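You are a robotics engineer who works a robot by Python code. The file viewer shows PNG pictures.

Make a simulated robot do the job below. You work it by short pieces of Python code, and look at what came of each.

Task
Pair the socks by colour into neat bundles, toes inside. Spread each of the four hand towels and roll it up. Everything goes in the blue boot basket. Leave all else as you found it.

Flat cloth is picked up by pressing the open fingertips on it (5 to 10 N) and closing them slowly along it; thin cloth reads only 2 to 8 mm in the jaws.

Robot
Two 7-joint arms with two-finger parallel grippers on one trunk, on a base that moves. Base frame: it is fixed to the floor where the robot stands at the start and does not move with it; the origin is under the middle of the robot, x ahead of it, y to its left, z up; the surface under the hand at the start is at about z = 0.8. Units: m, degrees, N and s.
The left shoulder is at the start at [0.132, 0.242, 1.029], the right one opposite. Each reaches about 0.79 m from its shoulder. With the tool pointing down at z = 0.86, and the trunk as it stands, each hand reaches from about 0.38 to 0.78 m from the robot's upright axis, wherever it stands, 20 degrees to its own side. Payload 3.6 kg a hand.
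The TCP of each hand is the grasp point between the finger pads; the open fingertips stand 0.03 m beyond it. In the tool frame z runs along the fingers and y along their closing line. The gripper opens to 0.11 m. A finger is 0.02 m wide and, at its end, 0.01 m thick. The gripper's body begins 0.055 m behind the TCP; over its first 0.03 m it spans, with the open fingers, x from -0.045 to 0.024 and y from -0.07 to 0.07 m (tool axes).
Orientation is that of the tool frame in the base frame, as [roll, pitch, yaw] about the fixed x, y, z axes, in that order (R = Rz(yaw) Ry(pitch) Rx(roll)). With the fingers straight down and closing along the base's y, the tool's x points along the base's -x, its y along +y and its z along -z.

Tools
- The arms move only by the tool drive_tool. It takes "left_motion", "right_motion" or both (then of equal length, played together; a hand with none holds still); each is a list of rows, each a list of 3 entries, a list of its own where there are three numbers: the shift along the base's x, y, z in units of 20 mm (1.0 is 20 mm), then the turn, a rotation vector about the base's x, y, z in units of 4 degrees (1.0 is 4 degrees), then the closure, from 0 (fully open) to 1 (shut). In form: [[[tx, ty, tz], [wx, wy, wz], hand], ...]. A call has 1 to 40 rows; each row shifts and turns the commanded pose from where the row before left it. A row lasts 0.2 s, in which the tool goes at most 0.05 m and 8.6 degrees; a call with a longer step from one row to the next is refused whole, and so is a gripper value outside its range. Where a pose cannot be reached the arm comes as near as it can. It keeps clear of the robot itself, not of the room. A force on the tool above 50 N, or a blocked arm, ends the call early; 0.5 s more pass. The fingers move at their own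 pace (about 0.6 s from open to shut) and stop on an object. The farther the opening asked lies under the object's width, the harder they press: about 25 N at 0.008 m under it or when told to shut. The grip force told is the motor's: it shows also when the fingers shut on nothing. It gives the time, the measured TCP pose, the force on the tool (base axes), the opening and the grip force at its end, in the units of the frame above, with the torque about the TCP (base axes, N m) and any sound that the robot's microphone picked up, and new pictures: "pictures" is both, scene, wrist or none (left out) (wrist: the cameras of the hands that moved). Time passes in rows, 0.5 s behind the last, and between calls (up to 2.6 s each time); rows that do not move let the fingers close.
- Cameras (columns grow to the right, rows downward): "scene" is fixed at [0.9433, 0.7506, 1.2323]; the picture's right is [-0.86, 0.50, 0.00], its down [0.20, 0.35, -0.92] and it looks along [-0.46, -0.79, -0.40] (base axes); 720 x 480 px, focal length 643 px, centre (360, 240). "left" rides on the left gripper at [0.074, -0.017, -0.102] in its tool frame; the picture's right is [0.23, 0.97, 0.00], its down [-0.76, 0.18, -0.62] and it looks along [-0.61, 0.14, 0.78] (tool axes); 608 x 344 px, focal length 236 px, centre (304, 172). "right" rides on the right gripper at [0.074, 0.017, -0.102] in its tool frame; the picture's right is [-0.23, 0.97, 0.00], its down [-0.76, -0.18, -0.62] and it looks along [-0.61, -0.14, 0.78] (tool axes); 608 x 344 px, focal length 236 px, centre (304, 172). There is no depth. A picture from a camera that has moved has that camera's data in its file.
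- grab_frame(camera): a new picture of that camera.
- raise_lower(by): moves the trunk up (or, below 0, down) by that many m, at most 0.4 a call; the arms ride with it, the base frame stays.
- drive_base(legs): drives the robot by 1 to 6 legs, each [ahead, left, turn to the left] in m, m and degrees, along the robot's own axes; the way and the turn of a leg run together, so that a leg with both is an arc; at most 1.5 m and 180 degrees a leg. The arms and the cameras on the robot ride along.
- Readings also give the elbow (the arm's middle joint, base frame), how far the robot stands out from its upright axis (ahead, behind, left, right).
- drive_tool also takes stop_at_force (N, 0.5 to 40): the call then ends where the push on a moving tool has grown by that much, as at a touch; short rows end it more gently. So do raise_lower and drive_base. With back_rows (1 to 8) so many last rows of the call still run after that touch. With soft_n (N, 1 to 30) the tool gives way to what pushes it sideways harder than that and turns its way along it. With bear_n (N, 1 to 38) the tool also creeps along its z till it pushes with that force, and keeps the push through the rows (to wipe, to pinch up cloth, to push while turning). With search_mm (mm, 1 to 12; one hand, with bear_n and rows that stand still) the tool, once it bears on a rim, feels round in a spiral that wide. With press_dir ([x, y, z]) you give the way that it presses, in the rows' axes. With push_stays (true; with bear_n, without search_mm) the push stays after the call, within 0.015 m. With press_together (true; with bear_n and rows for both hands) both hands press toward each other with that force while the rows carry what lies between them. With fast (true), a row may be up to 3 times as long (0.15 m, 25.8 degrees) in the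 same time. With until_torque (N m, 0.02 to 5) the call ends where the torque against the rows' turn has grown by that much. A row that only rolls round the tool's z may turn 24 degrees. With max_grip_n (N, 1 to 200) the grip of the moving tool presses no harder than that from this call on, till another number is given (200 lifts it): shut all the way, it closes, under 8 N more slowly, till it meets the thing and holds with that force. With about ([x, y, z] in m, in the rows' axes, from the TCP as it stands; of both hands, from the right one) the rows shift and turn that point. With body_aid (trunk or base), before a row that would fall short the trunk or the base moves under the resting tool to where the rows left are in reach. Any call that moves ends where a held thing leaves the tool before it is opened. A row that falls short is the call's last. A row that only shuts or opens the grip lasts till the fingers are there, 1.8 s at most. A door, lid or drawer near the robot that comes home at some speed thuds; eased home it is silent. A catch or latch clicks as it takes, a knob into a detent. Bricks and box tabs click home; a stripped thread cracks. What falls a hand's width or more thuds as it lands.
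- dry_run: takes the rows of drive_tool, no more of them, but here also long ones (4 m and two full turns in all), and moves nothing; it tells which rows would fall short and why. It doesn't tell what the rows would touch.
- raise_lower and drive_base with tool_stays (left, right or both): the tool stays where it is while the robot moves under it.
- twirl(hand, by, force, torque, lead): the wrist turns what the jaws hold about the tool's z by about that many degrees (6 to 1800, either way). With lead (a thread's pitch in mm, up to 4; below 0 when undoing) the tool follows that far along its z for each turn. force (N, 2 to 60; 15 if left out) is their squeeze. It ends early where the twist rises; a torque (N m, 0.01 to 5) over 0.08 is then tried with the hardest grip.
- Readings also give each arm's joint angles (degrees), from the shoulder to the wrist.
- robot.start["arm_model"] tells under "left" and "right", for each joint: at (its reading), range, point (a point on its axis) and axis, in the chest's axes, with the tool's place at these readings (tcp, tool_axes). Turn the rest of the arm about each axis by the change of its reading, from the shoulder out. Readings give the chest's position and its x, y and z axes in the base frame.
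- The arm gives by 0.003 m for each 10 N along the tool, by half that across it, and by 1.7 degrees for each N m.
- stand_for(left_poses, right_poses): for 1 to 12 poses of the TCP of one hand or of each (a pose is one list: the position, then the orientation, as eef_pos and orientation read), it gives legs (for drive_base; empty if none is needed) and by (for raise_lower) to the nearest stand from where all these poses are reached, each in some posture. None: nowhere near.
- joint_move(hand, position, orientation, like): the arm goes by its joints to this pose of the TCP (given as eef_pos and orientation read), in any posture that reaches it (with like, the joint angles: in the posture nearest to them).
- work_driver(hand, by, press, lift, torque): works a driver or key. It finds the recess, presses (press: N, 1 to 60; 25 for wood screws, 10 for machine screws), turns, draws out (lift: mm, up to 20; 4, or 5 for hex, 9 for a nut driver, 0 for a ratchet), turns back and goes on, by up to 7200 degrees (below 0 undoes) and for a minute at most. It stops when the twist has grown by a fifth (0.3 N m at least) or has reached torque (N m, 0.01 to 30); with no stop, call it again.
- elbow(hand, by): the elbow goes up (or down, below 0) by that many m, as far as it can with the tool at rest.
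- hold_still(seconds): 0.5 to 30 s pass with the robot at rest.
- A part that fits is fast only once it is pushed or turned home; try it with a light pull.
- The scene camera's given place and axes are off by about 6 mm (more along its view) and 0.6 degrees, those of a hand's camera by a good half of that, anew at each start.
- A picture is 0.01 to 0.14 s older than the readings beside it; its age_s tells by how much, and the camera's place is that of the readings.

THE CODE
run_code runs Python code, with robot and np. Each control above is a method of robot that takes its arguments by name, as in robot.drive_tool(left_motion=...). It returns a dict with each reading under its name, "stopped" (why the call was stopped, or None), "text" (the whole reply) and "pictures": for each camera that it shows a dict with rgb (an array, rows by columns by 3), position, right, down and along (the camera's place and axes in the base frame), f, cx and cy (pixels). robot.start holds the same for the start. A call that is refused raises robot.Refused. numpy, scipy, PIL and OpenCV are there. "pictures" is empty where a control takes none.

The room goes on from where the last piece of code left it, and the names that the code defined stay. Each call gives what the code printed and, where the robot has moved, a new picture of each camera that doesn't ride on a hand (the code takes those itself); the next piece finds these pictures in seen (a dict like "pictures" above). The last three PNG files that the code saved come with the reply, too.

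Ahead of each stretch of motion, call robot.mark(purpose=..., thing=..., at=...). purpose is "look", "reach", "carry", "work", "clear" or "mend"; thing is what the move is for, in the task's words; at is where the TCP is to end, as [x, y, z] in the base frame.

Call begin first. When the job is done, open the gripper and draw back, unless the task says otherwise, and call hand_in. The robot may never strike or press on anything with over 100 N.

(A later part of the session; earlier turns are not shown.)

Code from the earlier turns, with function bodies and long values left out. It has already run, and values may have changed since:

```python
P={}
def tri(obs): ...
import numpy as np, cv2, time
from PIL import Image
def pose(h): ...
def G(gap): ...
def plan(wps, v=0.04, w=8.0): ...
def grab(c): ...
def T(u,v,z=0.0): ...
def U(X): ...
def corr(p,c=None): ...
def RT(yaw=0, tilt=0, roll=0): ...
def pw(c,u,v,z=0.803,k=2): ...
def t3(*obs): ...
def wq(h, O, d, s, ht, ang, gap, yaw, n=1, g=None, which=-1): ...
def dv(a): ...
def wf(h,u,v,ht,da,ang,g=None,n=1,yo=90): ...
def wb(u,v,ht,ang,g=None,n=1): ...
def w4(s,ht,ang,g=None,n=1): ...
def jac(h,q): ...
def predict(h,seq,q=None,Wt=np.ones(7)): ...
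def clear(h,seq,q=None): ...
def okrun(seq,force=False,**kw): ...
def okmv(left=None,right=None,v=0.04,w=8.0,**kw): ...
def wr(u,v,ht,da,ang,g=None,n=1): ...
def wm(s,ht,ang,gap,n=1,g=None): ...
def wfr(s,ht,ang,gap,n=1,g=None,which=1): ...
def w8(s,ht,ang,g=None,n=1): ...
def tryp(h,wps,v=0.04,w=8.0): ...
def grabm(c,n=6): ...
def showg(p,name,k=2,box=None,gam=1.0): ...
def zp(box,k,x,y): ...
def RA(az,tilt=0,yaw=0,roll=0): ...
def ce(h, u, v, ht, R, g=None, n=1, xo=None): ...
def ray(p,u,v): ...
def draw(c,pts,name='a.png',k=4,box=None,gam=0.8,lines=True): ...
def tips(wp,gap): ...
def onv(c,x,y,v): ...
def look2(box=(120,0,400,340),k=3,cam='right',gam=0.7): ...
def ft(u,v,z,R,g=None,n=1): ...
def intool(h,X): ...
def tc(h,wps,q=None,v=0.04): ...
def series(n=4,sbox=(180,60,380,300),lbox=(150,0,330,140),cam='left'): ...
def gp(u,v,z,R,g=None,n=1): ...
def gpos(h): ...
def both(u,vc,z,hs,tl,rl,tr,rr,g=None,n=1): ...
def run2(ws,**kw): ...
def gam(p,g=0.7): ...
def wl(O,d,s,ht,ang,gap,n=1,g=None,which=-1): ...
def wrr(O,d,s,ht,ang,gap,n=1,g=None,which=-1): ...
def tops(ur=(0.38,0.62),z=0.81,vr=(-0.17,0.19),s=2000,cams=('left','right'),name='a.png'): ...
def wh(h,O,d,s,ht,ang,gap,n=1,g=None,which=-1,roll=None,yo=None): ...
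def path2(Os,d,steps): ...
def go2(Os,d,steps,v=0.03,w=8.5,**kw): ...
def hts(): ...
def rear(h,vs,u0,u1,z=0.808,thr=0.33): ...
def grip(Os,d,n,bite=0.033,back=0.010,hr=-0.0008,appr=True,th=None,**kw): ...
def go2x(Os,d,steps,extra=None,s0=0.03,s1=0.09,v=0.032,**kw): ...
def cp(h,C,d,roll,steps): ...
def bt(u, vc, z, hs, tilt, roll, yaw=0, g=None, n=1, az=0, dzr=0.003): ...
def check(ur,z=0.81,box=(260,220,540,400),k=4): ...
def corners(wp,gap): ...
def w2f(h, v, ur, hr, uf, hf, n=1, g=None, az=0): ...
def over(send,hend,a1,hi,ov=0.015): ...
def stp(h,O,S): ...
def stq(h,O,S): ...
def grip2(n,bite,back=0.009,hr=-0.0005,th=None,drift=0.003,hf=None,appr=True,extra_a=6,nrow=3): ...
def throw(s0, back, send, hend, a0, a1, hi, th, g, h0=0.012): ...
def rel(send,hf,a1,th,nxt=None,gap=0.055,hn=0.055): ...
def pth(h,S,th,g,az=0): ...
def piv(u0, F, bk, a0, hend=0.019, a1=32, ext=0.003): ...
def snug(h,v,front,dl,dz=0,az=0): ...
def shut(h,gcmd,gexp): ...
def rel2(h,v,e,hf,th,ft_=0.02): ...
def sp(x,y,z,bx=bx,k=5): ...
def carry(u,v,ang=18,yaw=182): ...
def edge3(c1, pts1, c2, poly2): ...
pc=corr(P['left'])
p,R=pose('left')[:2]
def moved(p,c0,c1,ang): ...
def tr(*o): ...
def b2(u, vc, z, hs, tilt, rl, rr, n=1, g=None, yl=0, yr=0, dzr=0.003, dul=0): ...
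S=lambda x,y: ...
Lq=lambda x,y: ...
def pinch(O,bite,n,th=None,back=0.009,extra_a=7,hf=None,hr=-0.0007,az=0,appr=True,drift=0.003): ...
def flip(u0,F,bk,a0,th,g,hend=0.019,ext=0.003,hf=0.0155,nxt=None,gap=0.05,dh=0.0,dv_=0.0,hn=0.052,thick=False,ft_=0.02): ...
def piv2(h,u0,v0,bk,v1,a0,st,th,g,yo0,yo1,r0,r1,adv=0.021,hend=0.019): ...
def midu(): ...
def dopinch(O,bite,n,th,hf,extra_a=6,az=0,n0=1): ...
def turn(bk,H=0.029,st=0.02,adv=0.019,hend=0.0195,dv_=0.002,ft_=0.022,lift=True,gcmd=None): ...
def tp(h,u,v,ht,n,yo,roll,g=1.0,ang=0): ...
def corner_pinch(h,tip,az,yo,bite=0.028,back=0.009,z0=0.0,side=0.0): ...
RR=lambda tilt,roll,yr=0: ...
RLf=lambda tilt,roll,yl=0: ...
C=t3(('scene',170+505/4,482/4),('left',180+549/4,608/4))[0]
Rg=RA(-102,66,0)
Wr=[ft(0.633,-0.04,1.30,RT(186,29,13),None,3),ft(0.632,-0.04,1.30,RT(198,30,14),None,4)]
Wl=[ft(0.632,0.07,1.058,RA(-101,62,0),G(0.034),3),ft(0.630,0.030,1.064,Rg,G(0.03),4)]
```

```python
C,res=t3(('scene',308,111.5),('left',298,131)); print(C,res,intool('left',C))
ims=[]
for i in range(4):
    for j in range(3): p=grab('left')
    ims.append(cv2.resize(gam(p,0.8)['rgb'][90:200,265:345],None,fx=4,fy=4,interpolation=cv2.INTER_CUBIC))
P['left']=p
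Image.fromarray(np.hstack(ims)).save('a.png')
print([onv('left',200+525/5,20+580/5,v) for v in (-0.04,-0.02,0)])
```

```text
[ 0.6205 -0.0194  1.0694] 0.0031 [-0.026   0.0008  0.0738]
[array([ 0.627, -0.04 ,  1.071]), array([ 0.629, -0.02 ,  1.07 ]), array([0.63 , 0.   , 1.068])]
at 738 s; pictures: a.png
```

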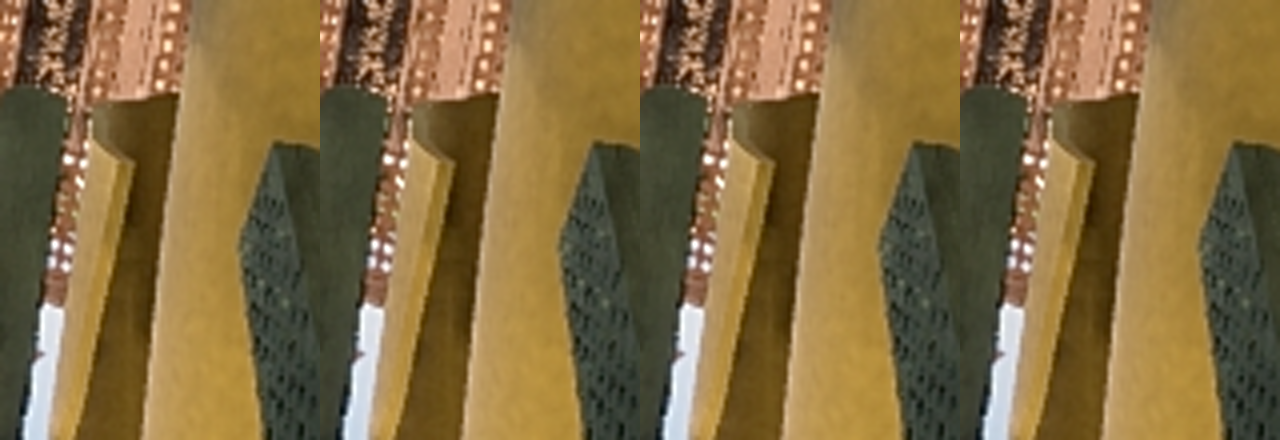

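```python
Wl=[ft(0.617,0.008,1.071,Rg,G(0.03),2),ft(0.606,-0.040,1.072,Rg,G(0.03),4)]
okmv(left=Wl,v=0.03)
for i in range(3): grab('scene')
for c in ['scene','left']: P[c]=grab(c)
showg(P['left'],'a.png',5,(200,20,420,220),0.8)
```

```text
left clear {'table': np.float64(0.145), 'basket': np.float64(0.539), 'tray': np.float64(0.085)} elbow zmin 1.005
DRY 6 every row is in reach
t=739.8 stopped=None
 left: [0.606, 0.0785, 1.0844] [-179.4, 66.1, 87.0] F=[-1.3, -0.8, -1.3] gap=0.03 gf=0.1 q=[101.5, 26.9, -53.2, 89.5, 148.2, -83.8, -13.3]
 left joints allow a turn about the tool's z of: [210.0, -200.0]
at 740 s; pictures: scene, a.png
```

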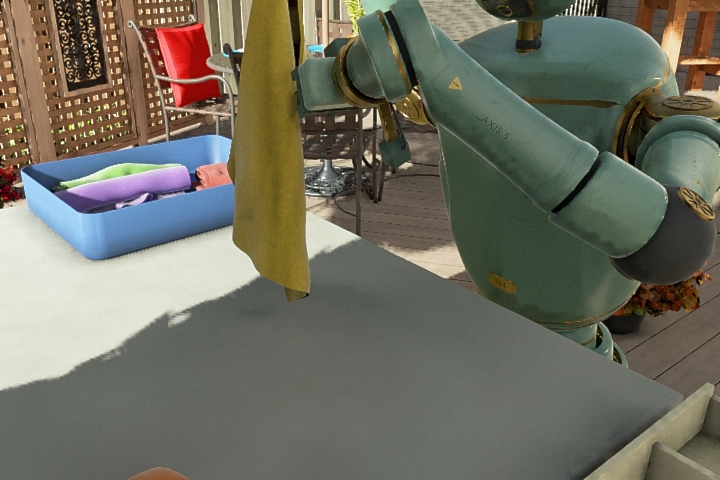

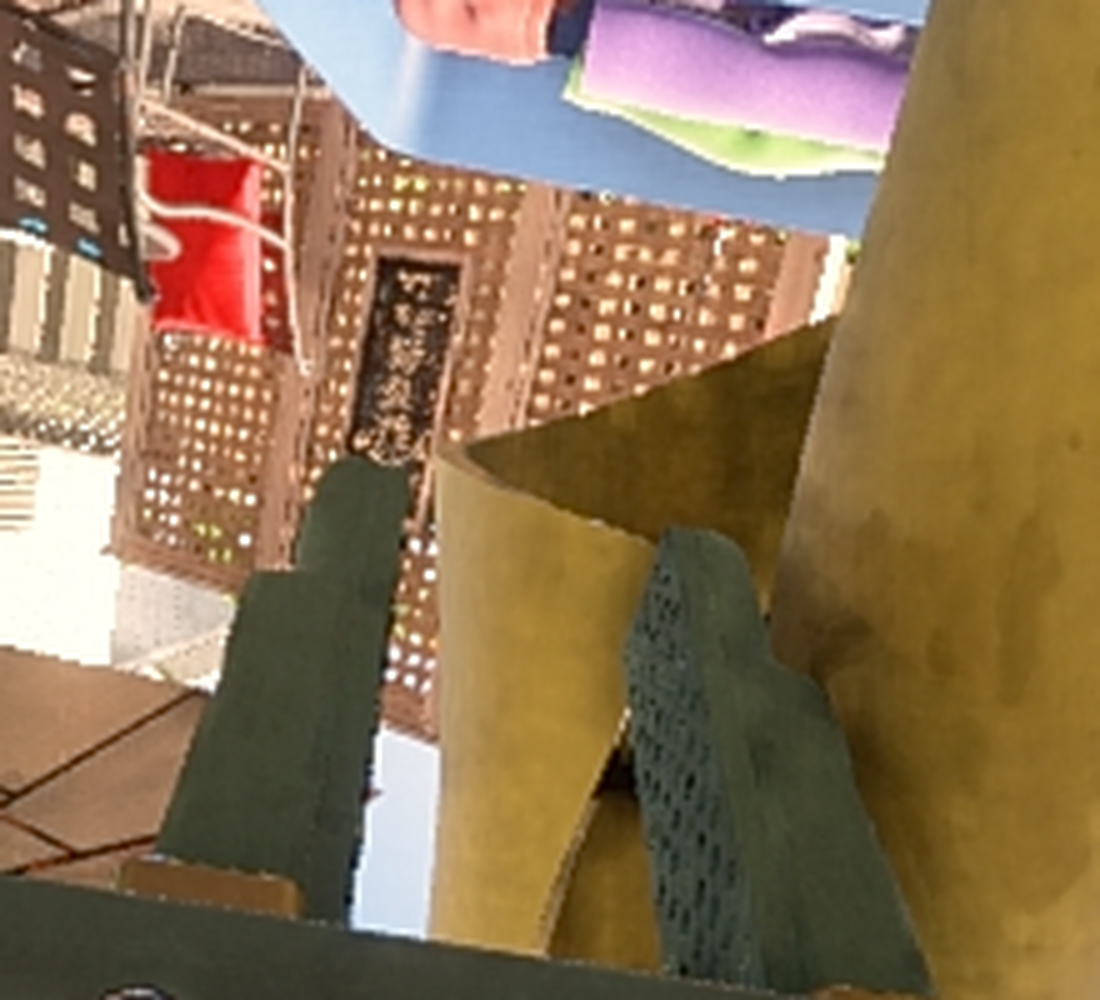

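```python
import inspect
for c in ['left','scene','right']:
    r=robot.grab_frame(camera=c); P[c]=r['pictures'][c] if 'pictures' in r else r
showg(P['left'],'l.png',2,None,0.8); showg(P['scene'],'s.png',2,None,0.9); showg(P['right'],'r.png',2,None,0.8)
```

```text
at 743 s; pictures: l.png, s.png, r.png
```

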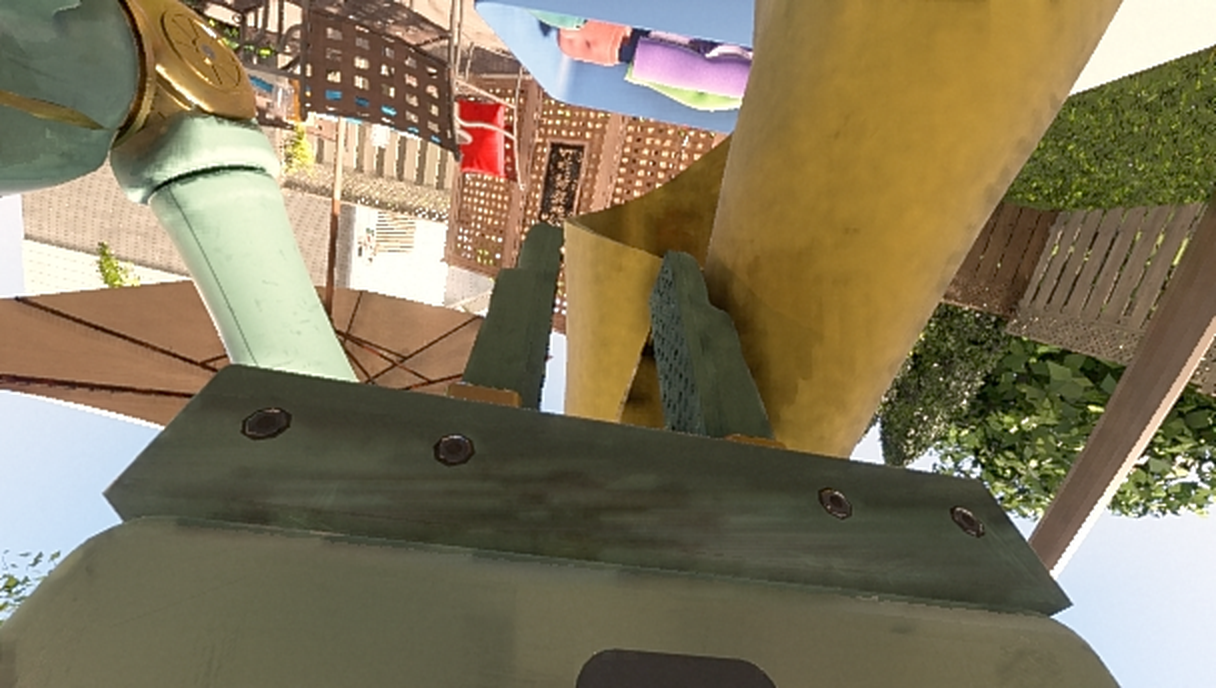

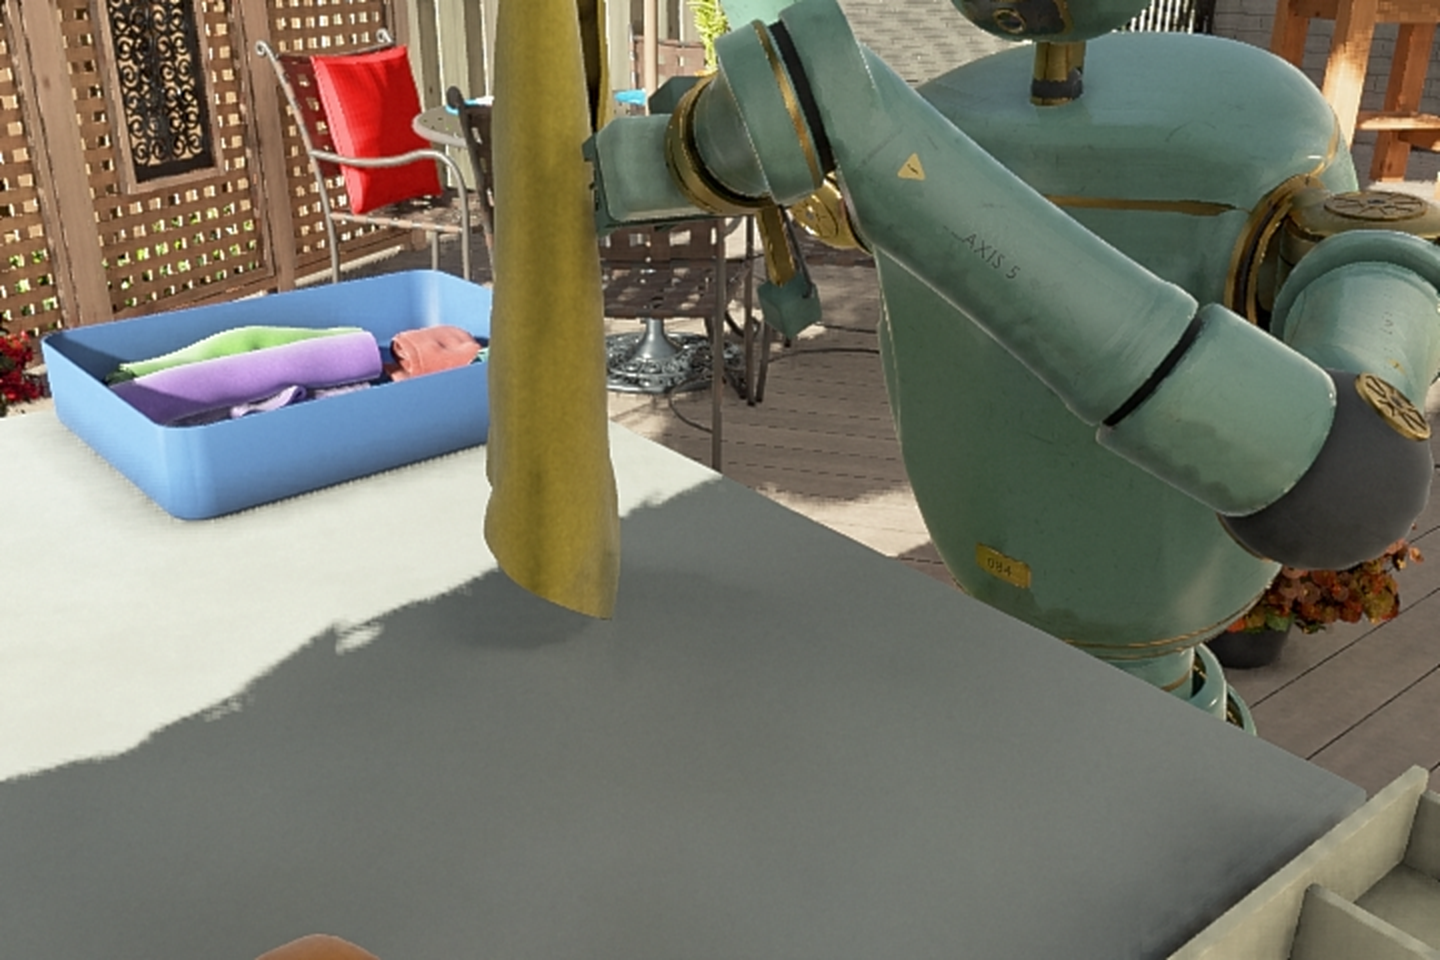

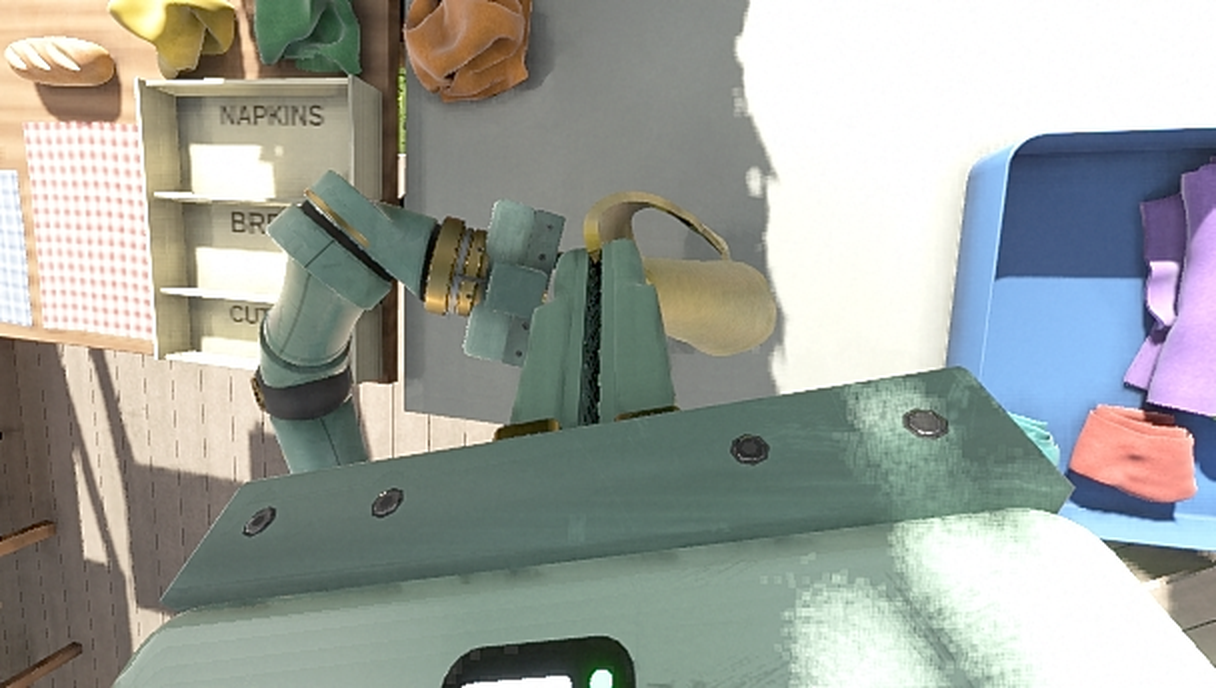

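```python
showg(P['left'],'l.png',7,(260,70,400,220),0.7); showg(P['scene'],'s.png',6,(230,0,360,140),0.7)
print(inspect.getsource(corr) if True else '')
p,R=pose('left')[:2]; pc=corr(P['left'])
def w2p(pc,X):
    d=np.array(X)-pc['position']; z=d@pc['along']; return np.array([pc['cx']+pc['f']*(d@pc['right'])/z, pc['cy']+pc['f']*(d@pc['down'])/z])
for y in (-0.015,0.015):
    for x in (-0.01,0.01):
        X=p+R.apply([x,y,0.03]); print(x,y,U(X).round(3),w2p(pc,X).round(1))
print('cam',U(pc['position']))
print(U(R.apply([1,0,0])),U(R.apply([0,1,0])),U(R.apply([0,0,1])))
```

```text
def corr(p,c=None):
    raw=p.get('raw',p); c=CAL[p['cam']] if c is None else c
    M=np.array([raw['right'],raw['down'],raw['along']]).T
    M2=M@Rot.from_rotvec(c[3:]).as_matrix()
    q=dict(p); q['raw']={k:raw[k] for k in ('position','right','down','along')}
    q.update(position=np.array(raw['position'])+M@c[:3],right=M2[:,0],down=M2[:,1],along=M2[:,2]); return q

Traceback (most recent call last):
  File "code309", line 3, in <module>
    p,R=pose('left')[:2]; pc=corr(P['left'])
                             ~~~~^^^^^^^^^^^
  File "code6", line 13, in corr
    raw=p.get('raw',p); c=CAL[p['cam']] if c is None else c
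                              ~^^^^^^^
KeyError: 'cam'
at 743 s; pictures: l.png, s.png
```

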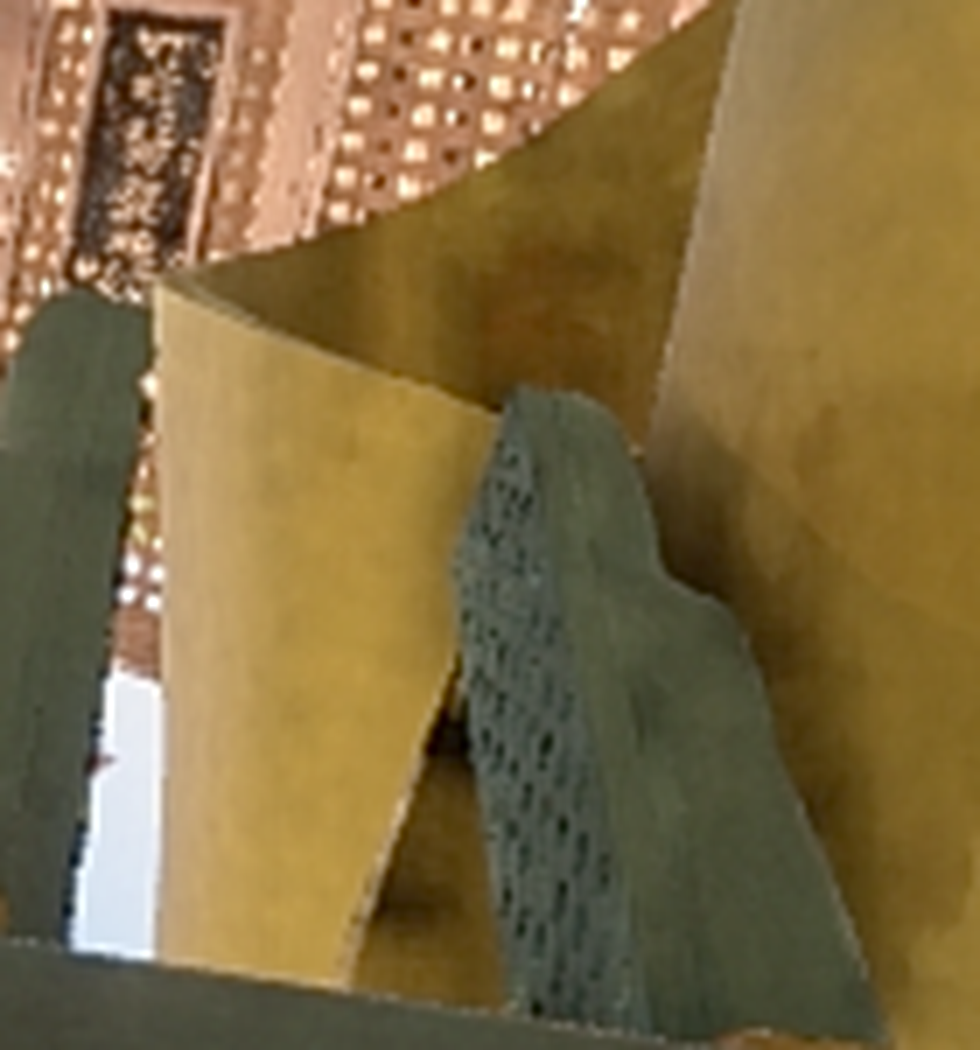

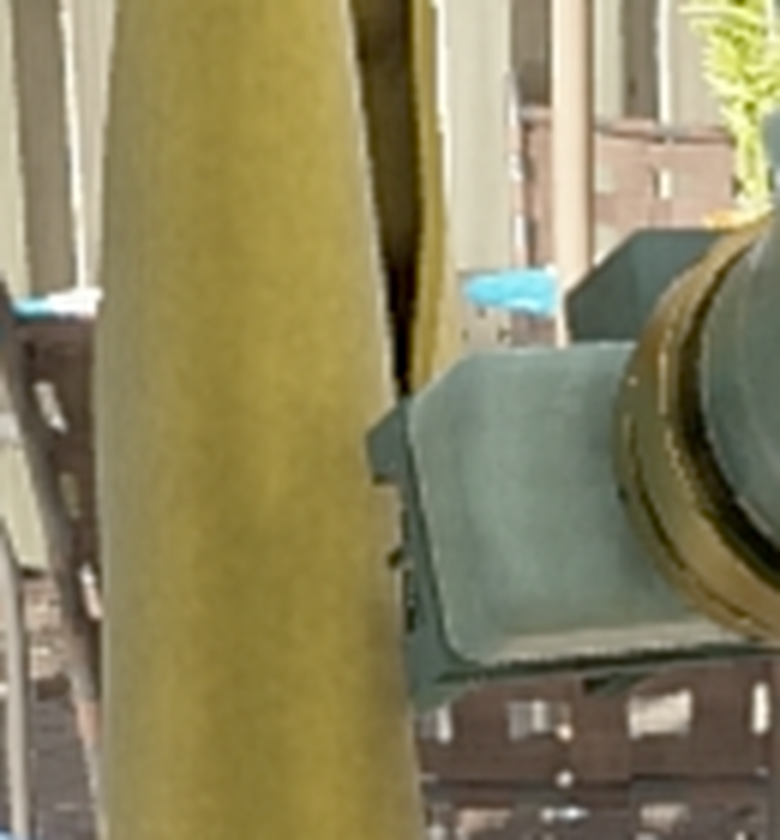

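```python
Rg=RA(-102,66,0)
robot.mark(purpose='reach',thing='yellow towel, second corner',at=T(0.615,-0.04,1.055).round(3).tolist())
r=okmv(left=[ft(0.607,-0.036,1.055,Rg,G(0.034),2),ft(0.612,-0.040,1.040,Rg,G(0.036),2)])
for c in ['left','scene']: grab(c)
showg(P['left'],'l.png',4,(200,60,450,240),0.7); showg(P['scene'],'s.png',4,(200,0,400,200),0.7)
def w2p(pc,X):
    d=np.array(X)-pc['position']; z=d@pc['along']; return np.array([pc['cx']+pc['f']*(d@pc['right'])/z, pc['cy']+pc['f']*(d@pc['down'])/z])
p,R=pose('left')[:2]; pc=corr(P['left']); print('cam',U(pc['position']))
```

```text
left clear {'table': np.float64(0.127), 'basket': np.float64(0.525), 'tray': np.float64(0.072)} elbow zmin 0.987
DRY 4 every row is in reach
t=744.6 stopped=None
 left: [0.6136, 0.0797, 1.0514] [-179.7, 65.9, 87.2] F=[-1.3, -1.1, -1.0] gap=0.0372 gf=0.1 q=[97.3, 27.2, -53.4, 90.2, 145.6, -82.8, -16.2]
 left joints allow a turn about the tool's z of: [210.0, -210.0]
Traceback (most recent call last):
  File "code310", line 8, in <module>
    p,R=pose('left')[:2]; pc=corr(P['left']); print('cam',U(pc['position']))
                             ~~~~^^^^^^^^^^^
  File "code6", line 13, in corr
    raw=p.get('raw',p); c=CAL[p['cam']] if c is None else c
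                              ~^^^^^^^
KeyError: 'cam'
at 745 s; pictures: scene, l.png, s.png
```

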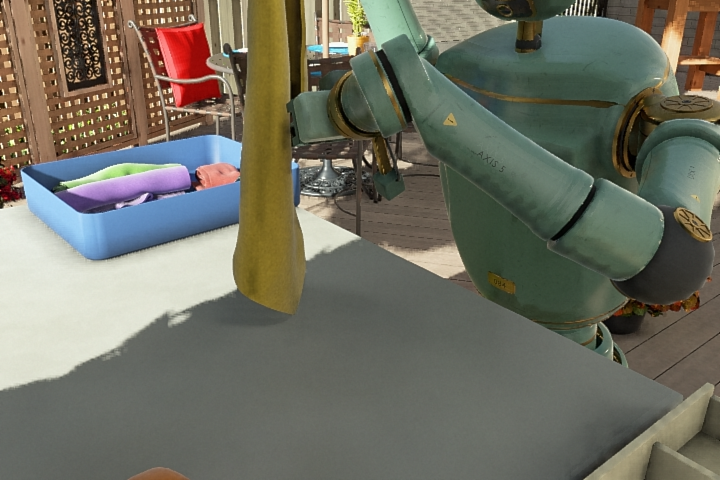

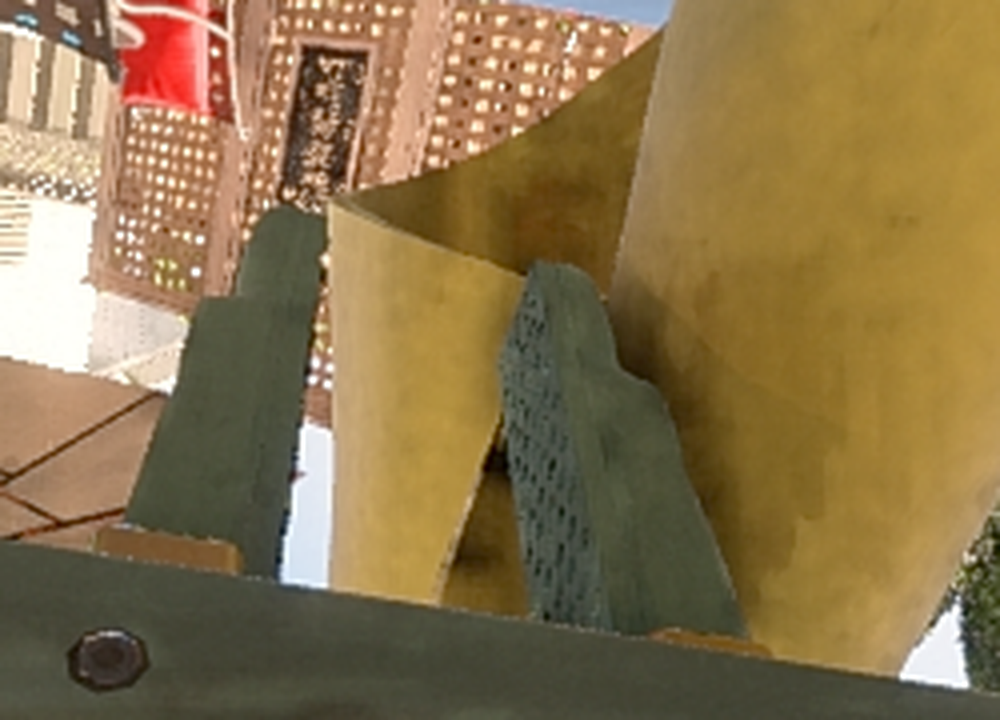

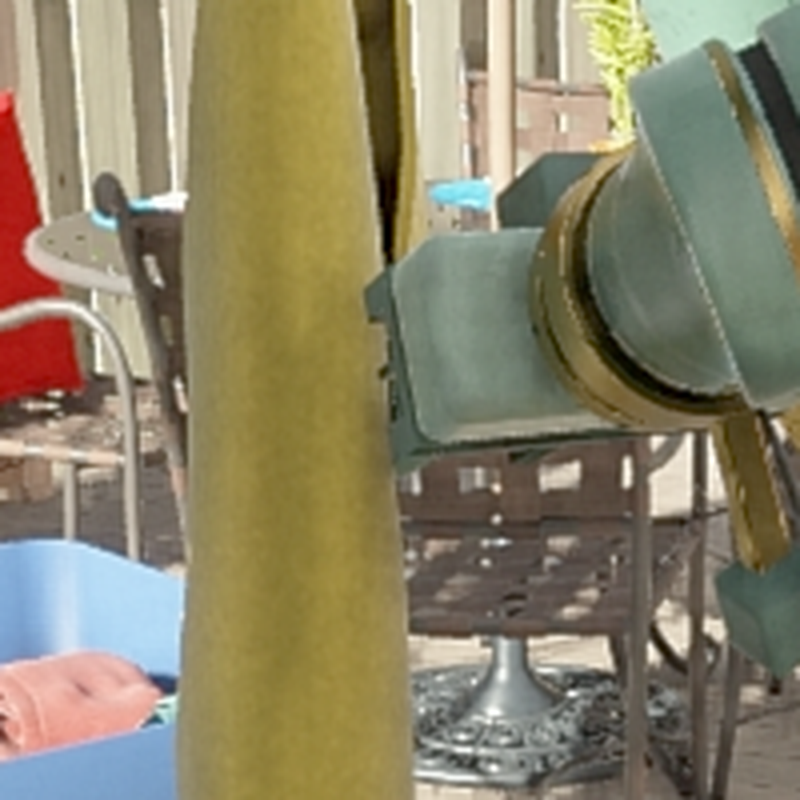

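```python
def snap(*cs):
    for c in cs: P[c]=grab(c)
old=dict(P['left'],cam='left'); snap('left','scene'); print(P['left'].keys())
showg(P['left'],'l.png',4,(200,60,450,240),0.7); showg(P['scene'],'s.png',4,(200,0,400,200),0.7)
p,R=pose('left')[:2]; pc=corr(P['left']); print('cam',U(pc['position']))
```

```text
dict_keys(['position', 'right', 'down', 'along', 'f', 'cx', 'cy', 'age_s', 'rgb', 'cam', 'poses', 'gaps'])
cam [0.62791981 0.11095287 1.03081994]
at 748 s; pictures: l.png, s.png
```

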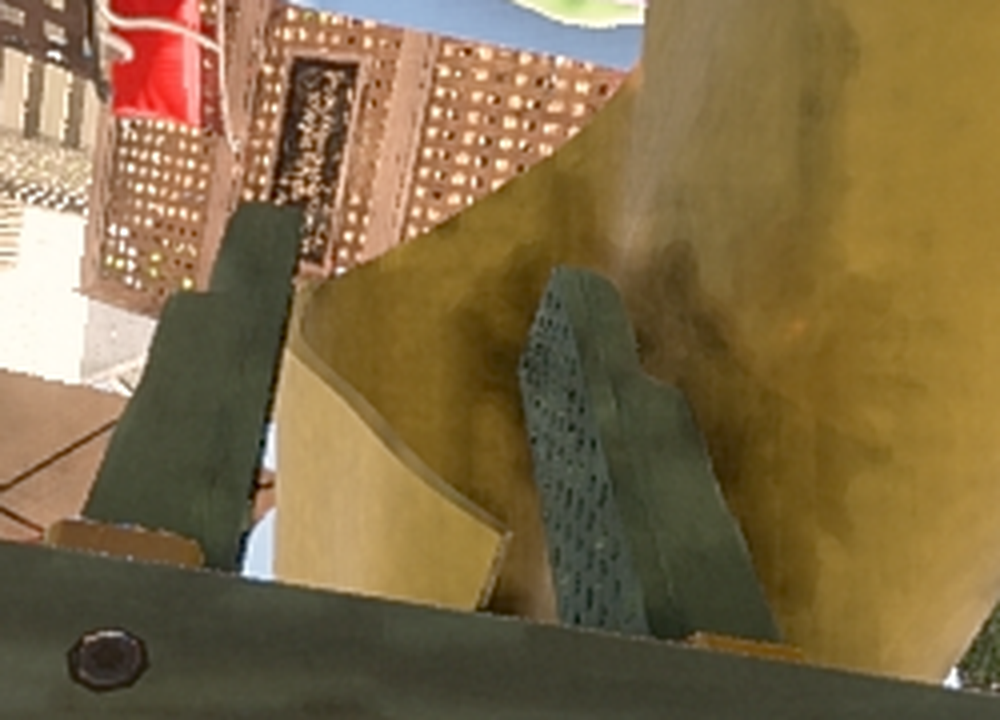

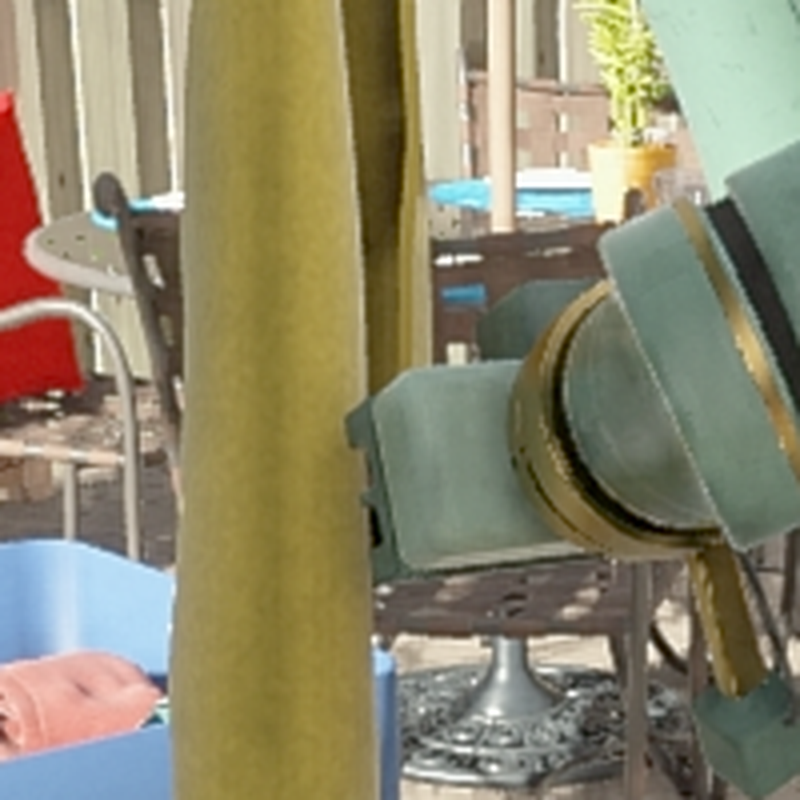

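```python
for z in (1.065,1.069,1.073):
  for nm,(x,y) in {'C':(510,533),'e1':(430,478),'e2':(360,405),'e3':(298,340)}.items():
    X=pw('left',x/4+200,y/4+60,z-{'C':0,'e1':0.0005,'e2':0.002,'e3':0.005}[nm],k=1); print(z,nm,X.round(4),intool('left',X))
# short edge in scene picture
for y in (100,200,300,360):
    x={100:408,200:403,300:398,360:397}[y]
    pcs=corr(P['scene']); o=U(pcs['position']); d=U(ray(pcs,x/4+200,y/4)); print([(o+d*(v-o[1])/d[1]).round(3).tolist() for v in (-0.01,-0.03)])
pc=corr(P['left']); o=U(pc['position']); d=U(ray(pc,327.5,193.2)); print([(o+d*(v-o[1])/d[1]).round(3).tolist() for v in (0,-0.01,-0.02,-0.03,-0.04)])
```

```text
1.065 C [ 0.6355 -0.0042  1.065 ] [-0.0075  0.0147 -0.0165]
1.065 e1 [ 0.6236 -0.0208  1.0645] [-0.0147  0.0064  0.0008]
1.065 e2 [ 0.6073 -0.056   1.063 ] [-0.0287 -0.0024  0.0358]
1.065 e3 [ 0.585  -0.1011  1.06  ] [-0.0458 -0.0151  0.0815]
1.069 C [ 0.6363 -0.0176  1.069 ] [-0.0165  0.0183 -0.0063]
1.069 e1 [ 0.6231 -0.0365  1.0685] [-0.0247  0.0091  0.0132]
1.069 e2 [ 0.6047 -0.0768  1.067 ] [-0.0409 -0.0007  0.0532]
1.069 e3 [ 0.5791 -0.1302  1.064 ] [-0.0616 -0.015   0.107 ]
1.073 C [ 0.6372 -0.0311  1.073 ] [-0.0255  0.0218  0.0039]
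1.073 e1 [ 0.6226 -0.0521  1.0725] [-0.0346  0.0117  0.0257]
1.073 e2 [ 0.6022 -0.0975  1.071 ] [-0.0531  0.001   0.0706]
1.073 e3 [ 0.5732 -0.1592  1.068 ] [-0.0774 -0.0149  0.1324]
[[0.63, -0.01, 1.17], [0.616, -0.03, 1.168]]
[[0.633, -0.01, 1.144], [0.619, -0.03, 1.141]]
[[0.635, -0.01, 1.117], [0.622, -0.03, 1.113]]
[[0.636, -0.01, 1.1], [0.623, -0.03, 1.096]]
[[0.635, 0.0, 1.064], [0.636, -0.01, 1.067], [0.636, -0.02, 1.07], [0.637, -0.03, 1.073], [0.638, -0.04, 1.076]]
at 748 s; pictures: none, as the robot has not moved
```

```python
robot.mark(purpose='reach',thing='yellow towel, second corner',at=(T(0.625,-0.033,1.069)-0.03*Rg.apply([0,0,1])).round(3).tolist())
r=okmv(left=[ft(0.624,-0.035,1.042,Rg,G(0.042),2),ft(0.625,-0.033,1.069,Rg,G(0.042),3)])
prevL=P['left']; snap('left','scene')
showg(P['left'],'l.png',4,(200,60,450,240),0.7); showg(P['scene'],'s.png',4,(200,0,400,200),0.7)
```

```text
left clear {'table': np.float64(0.128), 'basket': np.float64(0.528), 'tray': np.float64(0.073)} elbow zmin 0.988
DRY 5 every row is in reach
t=749.0 stopped=None
 left: [0.6241, 0.0883, 1.0818] [179.9, 66.1, 86.2] F=[-1.1, -0.9, -1.1] gap=0.043 gf=0.2 q=[101.3, 25.7, -52.5, 84.4, 149.9, -87.4, -15.6]
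 left joints allow a turn about the tool's z of: [210.0, -200.0]
at 749 s; pictures: scene, l.png, s.png
```

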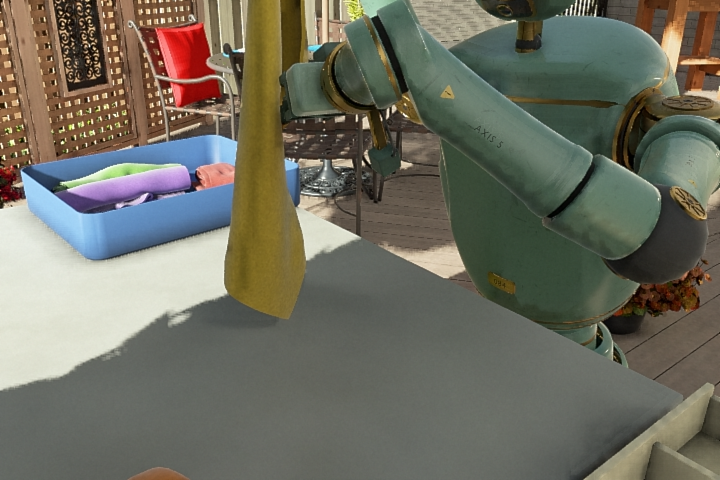

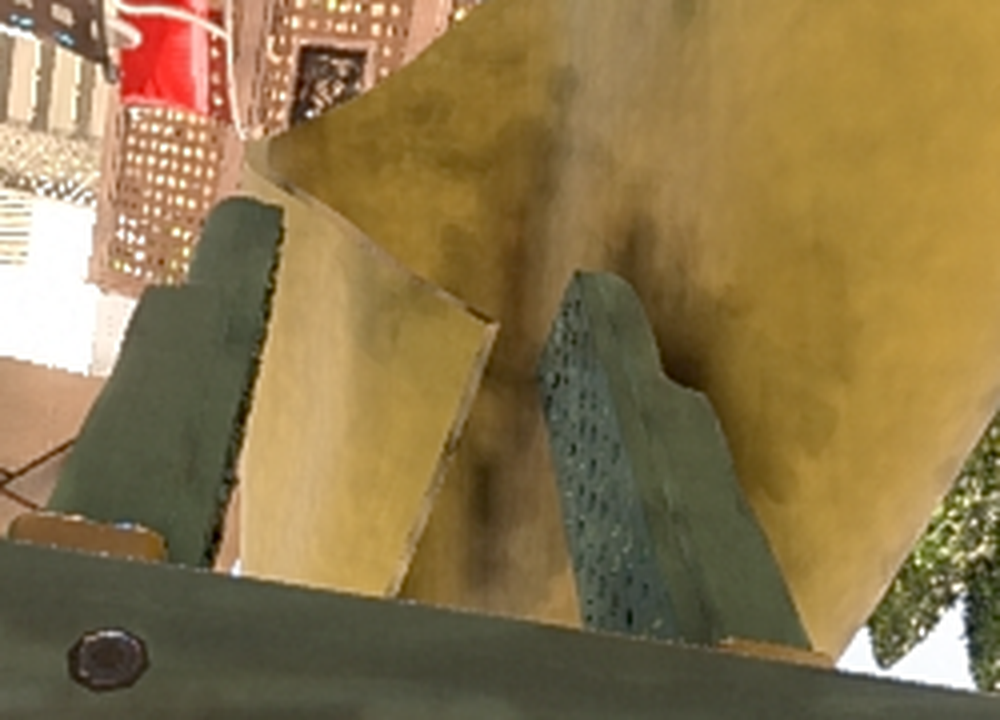

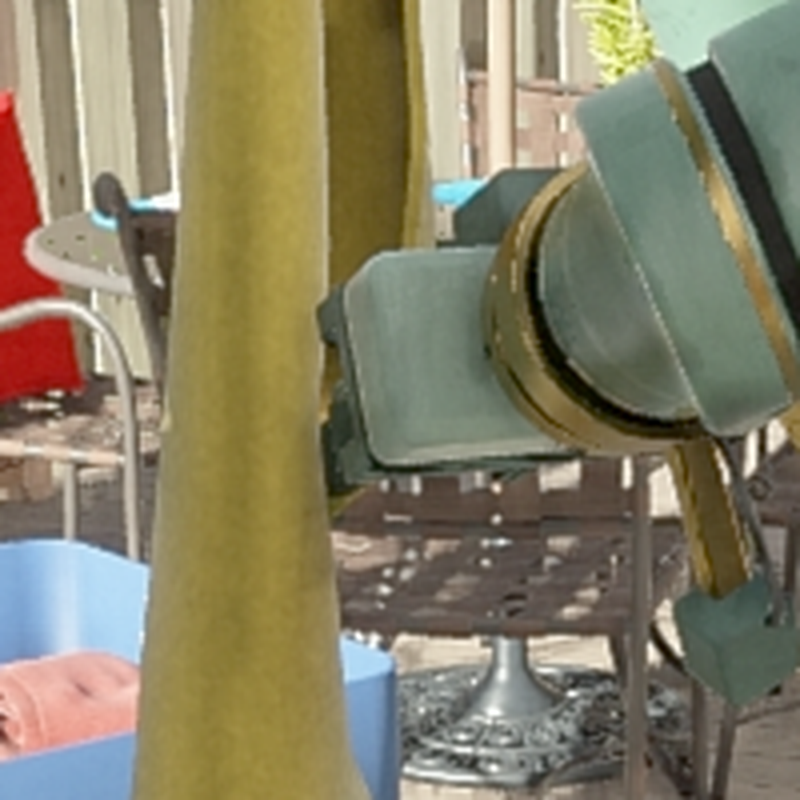

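```python
X,res=tri([(corr(prevL),327.5,193.2),(corr(P['left']),324.25,140.75)]); X=U(X); print(X,res,intool('left',X))
pc=corr(P['left']); o=U(pc['position']); d=U(ray(pc,324.25,140.75))
for v in (0,-0.01,-0.02,-0.03): Y=o+d*(v-o[1])/d[1]; print(Y.round(4),intool('left',Y))
```

```text
[ 0.6385026  -0.03090222  1.07245933] [np.float64(0.0013819976251387965), np.float64(0.0013819976251389233)] [-0.0006  0.0133  0.0244]
[0.64   0.     1.0695] [ 0.0145  0.0082 -0.0023]
[ 0.64   -0.01    1.0703] [0.0098 0.0103 0.0063]
[ 0.6399 -0.02    1.0711] [0.0051 0.0124 0.0149]
[ 0.6398 -0.03    1.0719] [0.0004 0.0144 0.0236]
at 749 s; pictures: none, as the robot has not moved
```

```python
showg(P['scene'],'s.png',10,(265,0,335,130),0.6)
pc=corr(P['left']); o=U(pc['position']); d1=U(ray(pc,324.25,140.75)); d2=U(ray(pc,200+395/4,60+595/4)); n=np.cross(d1,d2); n/=np.linalg.norm(n)
pcs=corr(P['scene']); os_=U(pcs['position'])
for x,y in ((302,10),(302.5,25),(302.5,40),(301,58)):
    d=U(ray(pcs,x,y)); t=(o-os_)@n/(d@n); print((os_+t*d).round(3))
```

```text
[ 0.623 -0.019  1.185]
[ 0.625 -0.016  1.169]
[ 0.628 -0.013  1.154]
[ 0.63  -0.013  1.135]
at 749 s; pictures: s.png
```

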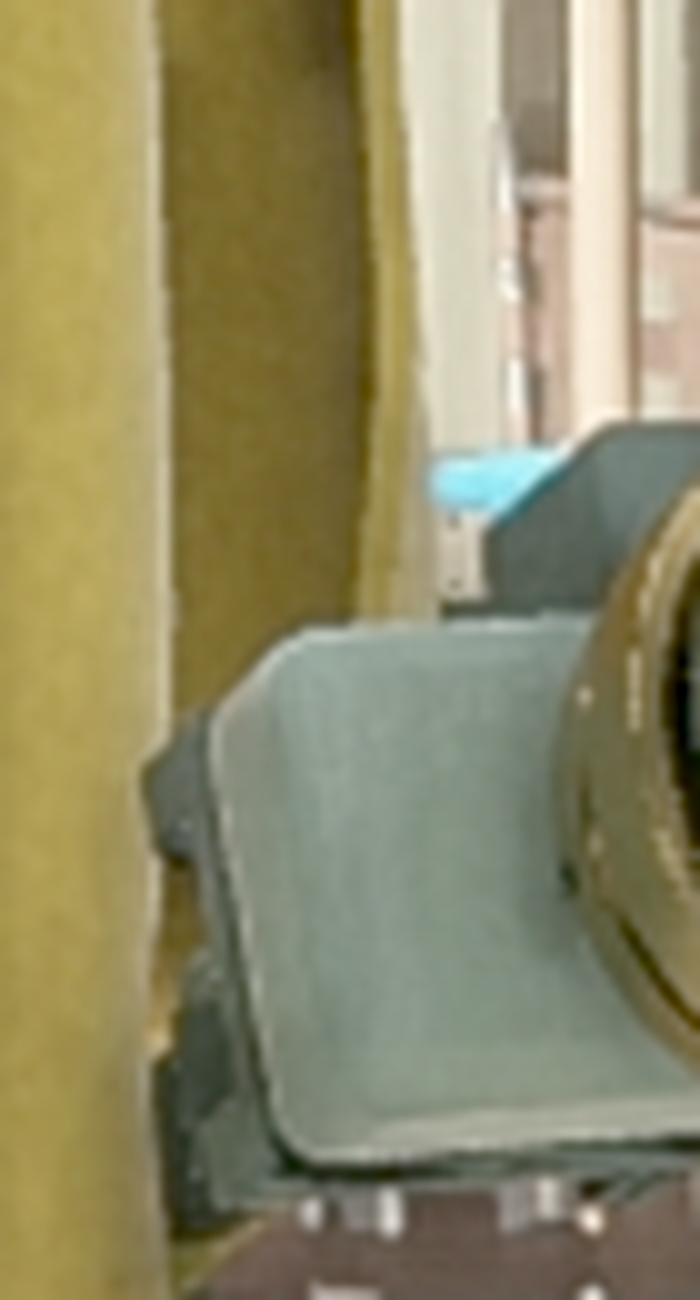

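```python
robot.mark(purpose='reach',thing='yellow towel, second corner',at=(T(0.626,-0.038,1.07)-0.03*Rg.apply([0,0,1])).round(3).tolist())
r=okmv(left=[ft(0.626,-0.038,1.070,Rg,G(0.028),2),ft(0.627,-0.038,1.070,Rg,G(0.010),2),ft(0.627,-0.038,1.070,Rg,1.0,2)])
snap('left','scene')
showg(P['left'],'l.png',4,(200,60,450,240),0.7); showg(P['scene'],'s.png',4,(200,0,400,200),0.7)
```

```text
left clear {'table': np.float64(0.147), 'basket': np.float64(0.54), 'tray': np.float64(0.094)} elbow zmin 1.007
DRY 6 every row is in reach
t=751.9 stopped=None
 left: [0.6274, 0.083, 1.0825] [-179.9, 65.7, 86.9] F=[-1.1, -1.2, -1.0] gap=0.0029 gf=25.0 q=[101.9, 24.8, -52.9, 83.7, 148.9, -87.1, -15.1]
 left joints allow a turn about the tool's z of: [210.0, -200.0]
at 752 s; pictures: scene, l.png, s.png
```

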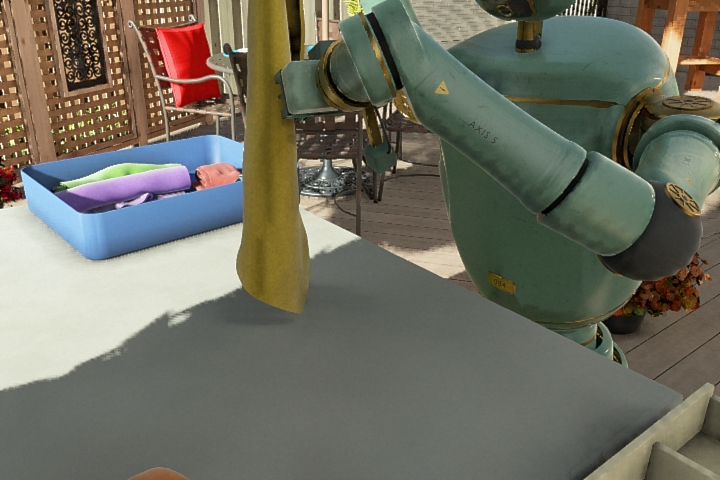

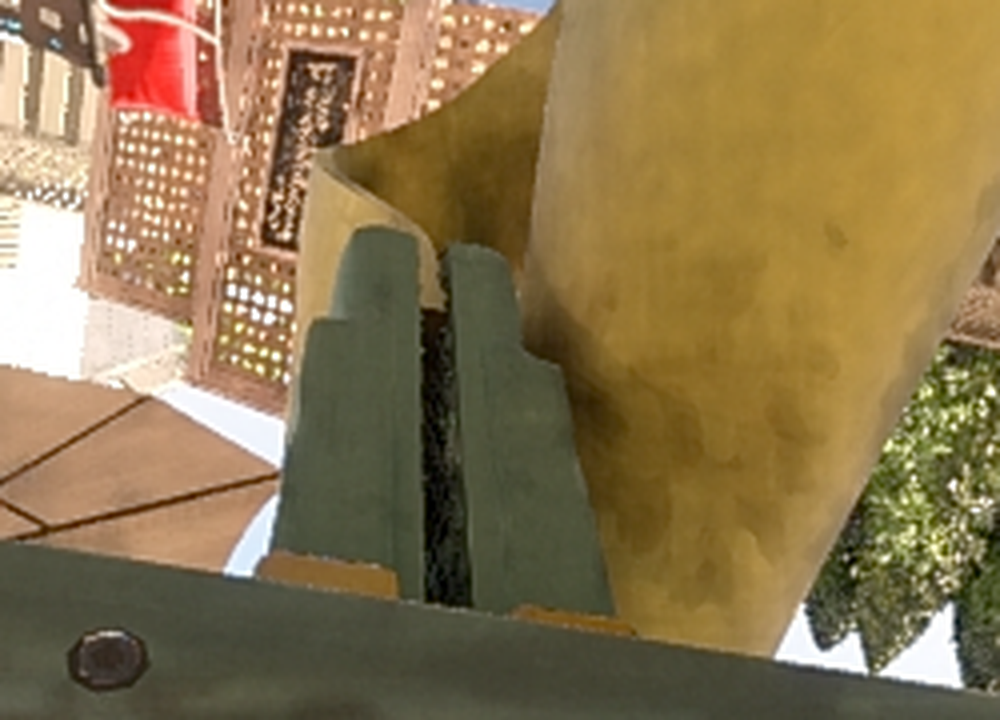

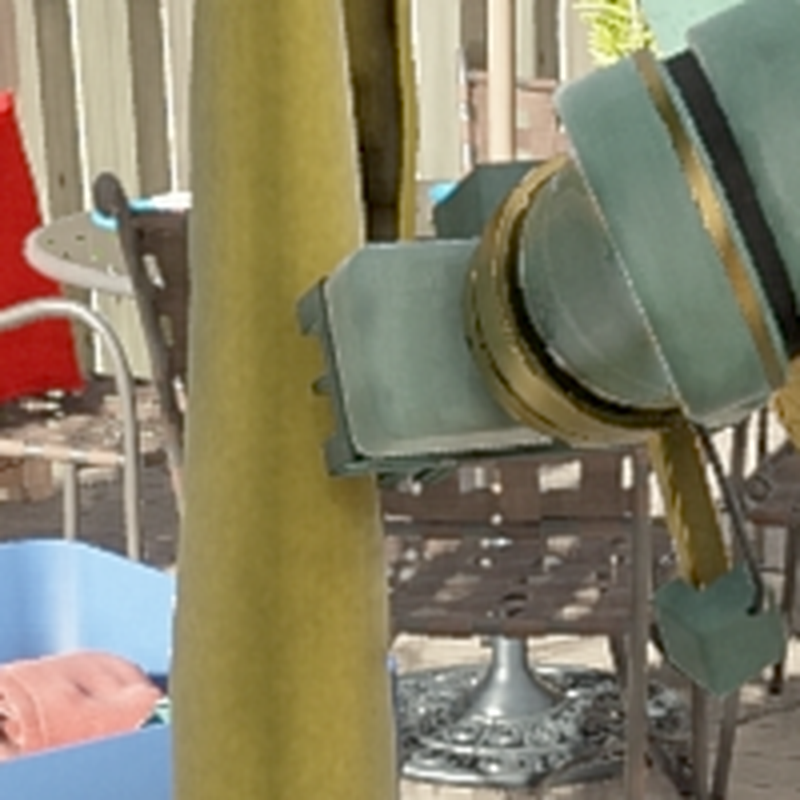

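```python
p,R=pose('left')[:2]; pc=corr(P['left']); o=R.inv().apply(pc['position']-p); d=R.inv().apply(ray(pc,308,137.5)); print('C in tool',(o-d*o[1]/d[1]).round(4))
def gp(u,v,z,R,g=None,n=1): return (T(u,v,z)-0.018*R.apply([0,0,1]),R,g,n)
for h in ('left','right'):
    p,R=pose(h)[:2]; print(h,U(p+0.018*R.apply([0,0,1])).round(3))
WS=[(gp(0.635,0.015,1.10,RLf(4,60,-10),None,3),gp(0.632,-0.05,1.305,RT(165,30,22),None,3)),
    (gp(0.65,0.065,1.15,RLf(14,46,-6),None,3),gp(0.648,-0.068,1.297,RT(128,30,30),None,3)),
    (gp(0.672,0.098,1.22,RLf(27,24,-2),None,3),gp(0.672,-0.092,1.28,RR(32,42,6),None,3)),
    b2(0.72,0,1.255,0.104,41,8,45,3)]
for w in WS:
    a=w[0][0]+0.018*w[0][1].apply([0,0,1]); b=w[1][0]+0.018*w[1][1].apply([0,0,1]); print(round(np.linalg.norm(a-b),3))
ql=tc('left',[w[0] for w in WS]); qr=tc('right',[w[1] for w in WS])
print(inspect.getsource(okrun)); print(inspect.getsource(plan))
```

```text
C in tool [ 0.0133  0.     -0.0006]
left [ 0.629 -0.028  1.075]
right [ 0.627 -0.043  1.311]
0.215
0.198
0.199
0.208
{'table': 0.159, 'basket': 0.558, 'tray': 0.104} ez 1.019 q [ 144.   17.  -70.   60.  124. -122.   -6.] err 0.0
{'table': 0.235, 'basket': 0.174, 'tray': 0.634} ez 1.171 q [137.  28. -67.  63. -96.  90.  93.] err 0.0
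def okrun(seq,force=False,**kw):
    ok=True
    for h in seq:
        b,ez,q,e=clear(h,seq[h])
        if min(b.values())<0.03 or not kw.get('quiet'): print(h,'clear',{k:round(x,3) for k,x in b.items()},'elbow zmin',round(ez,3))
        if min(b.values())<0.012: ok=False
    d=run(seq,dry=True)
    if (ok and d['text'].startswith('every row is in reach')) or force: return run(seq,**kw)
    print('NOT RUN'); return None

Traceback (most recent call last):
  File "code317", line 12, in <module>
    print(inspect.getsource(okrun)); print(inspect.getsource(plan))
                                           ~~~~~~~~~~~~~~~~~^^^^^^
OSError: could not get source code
at 752 s; pictures: none, as the robot has not moved
```

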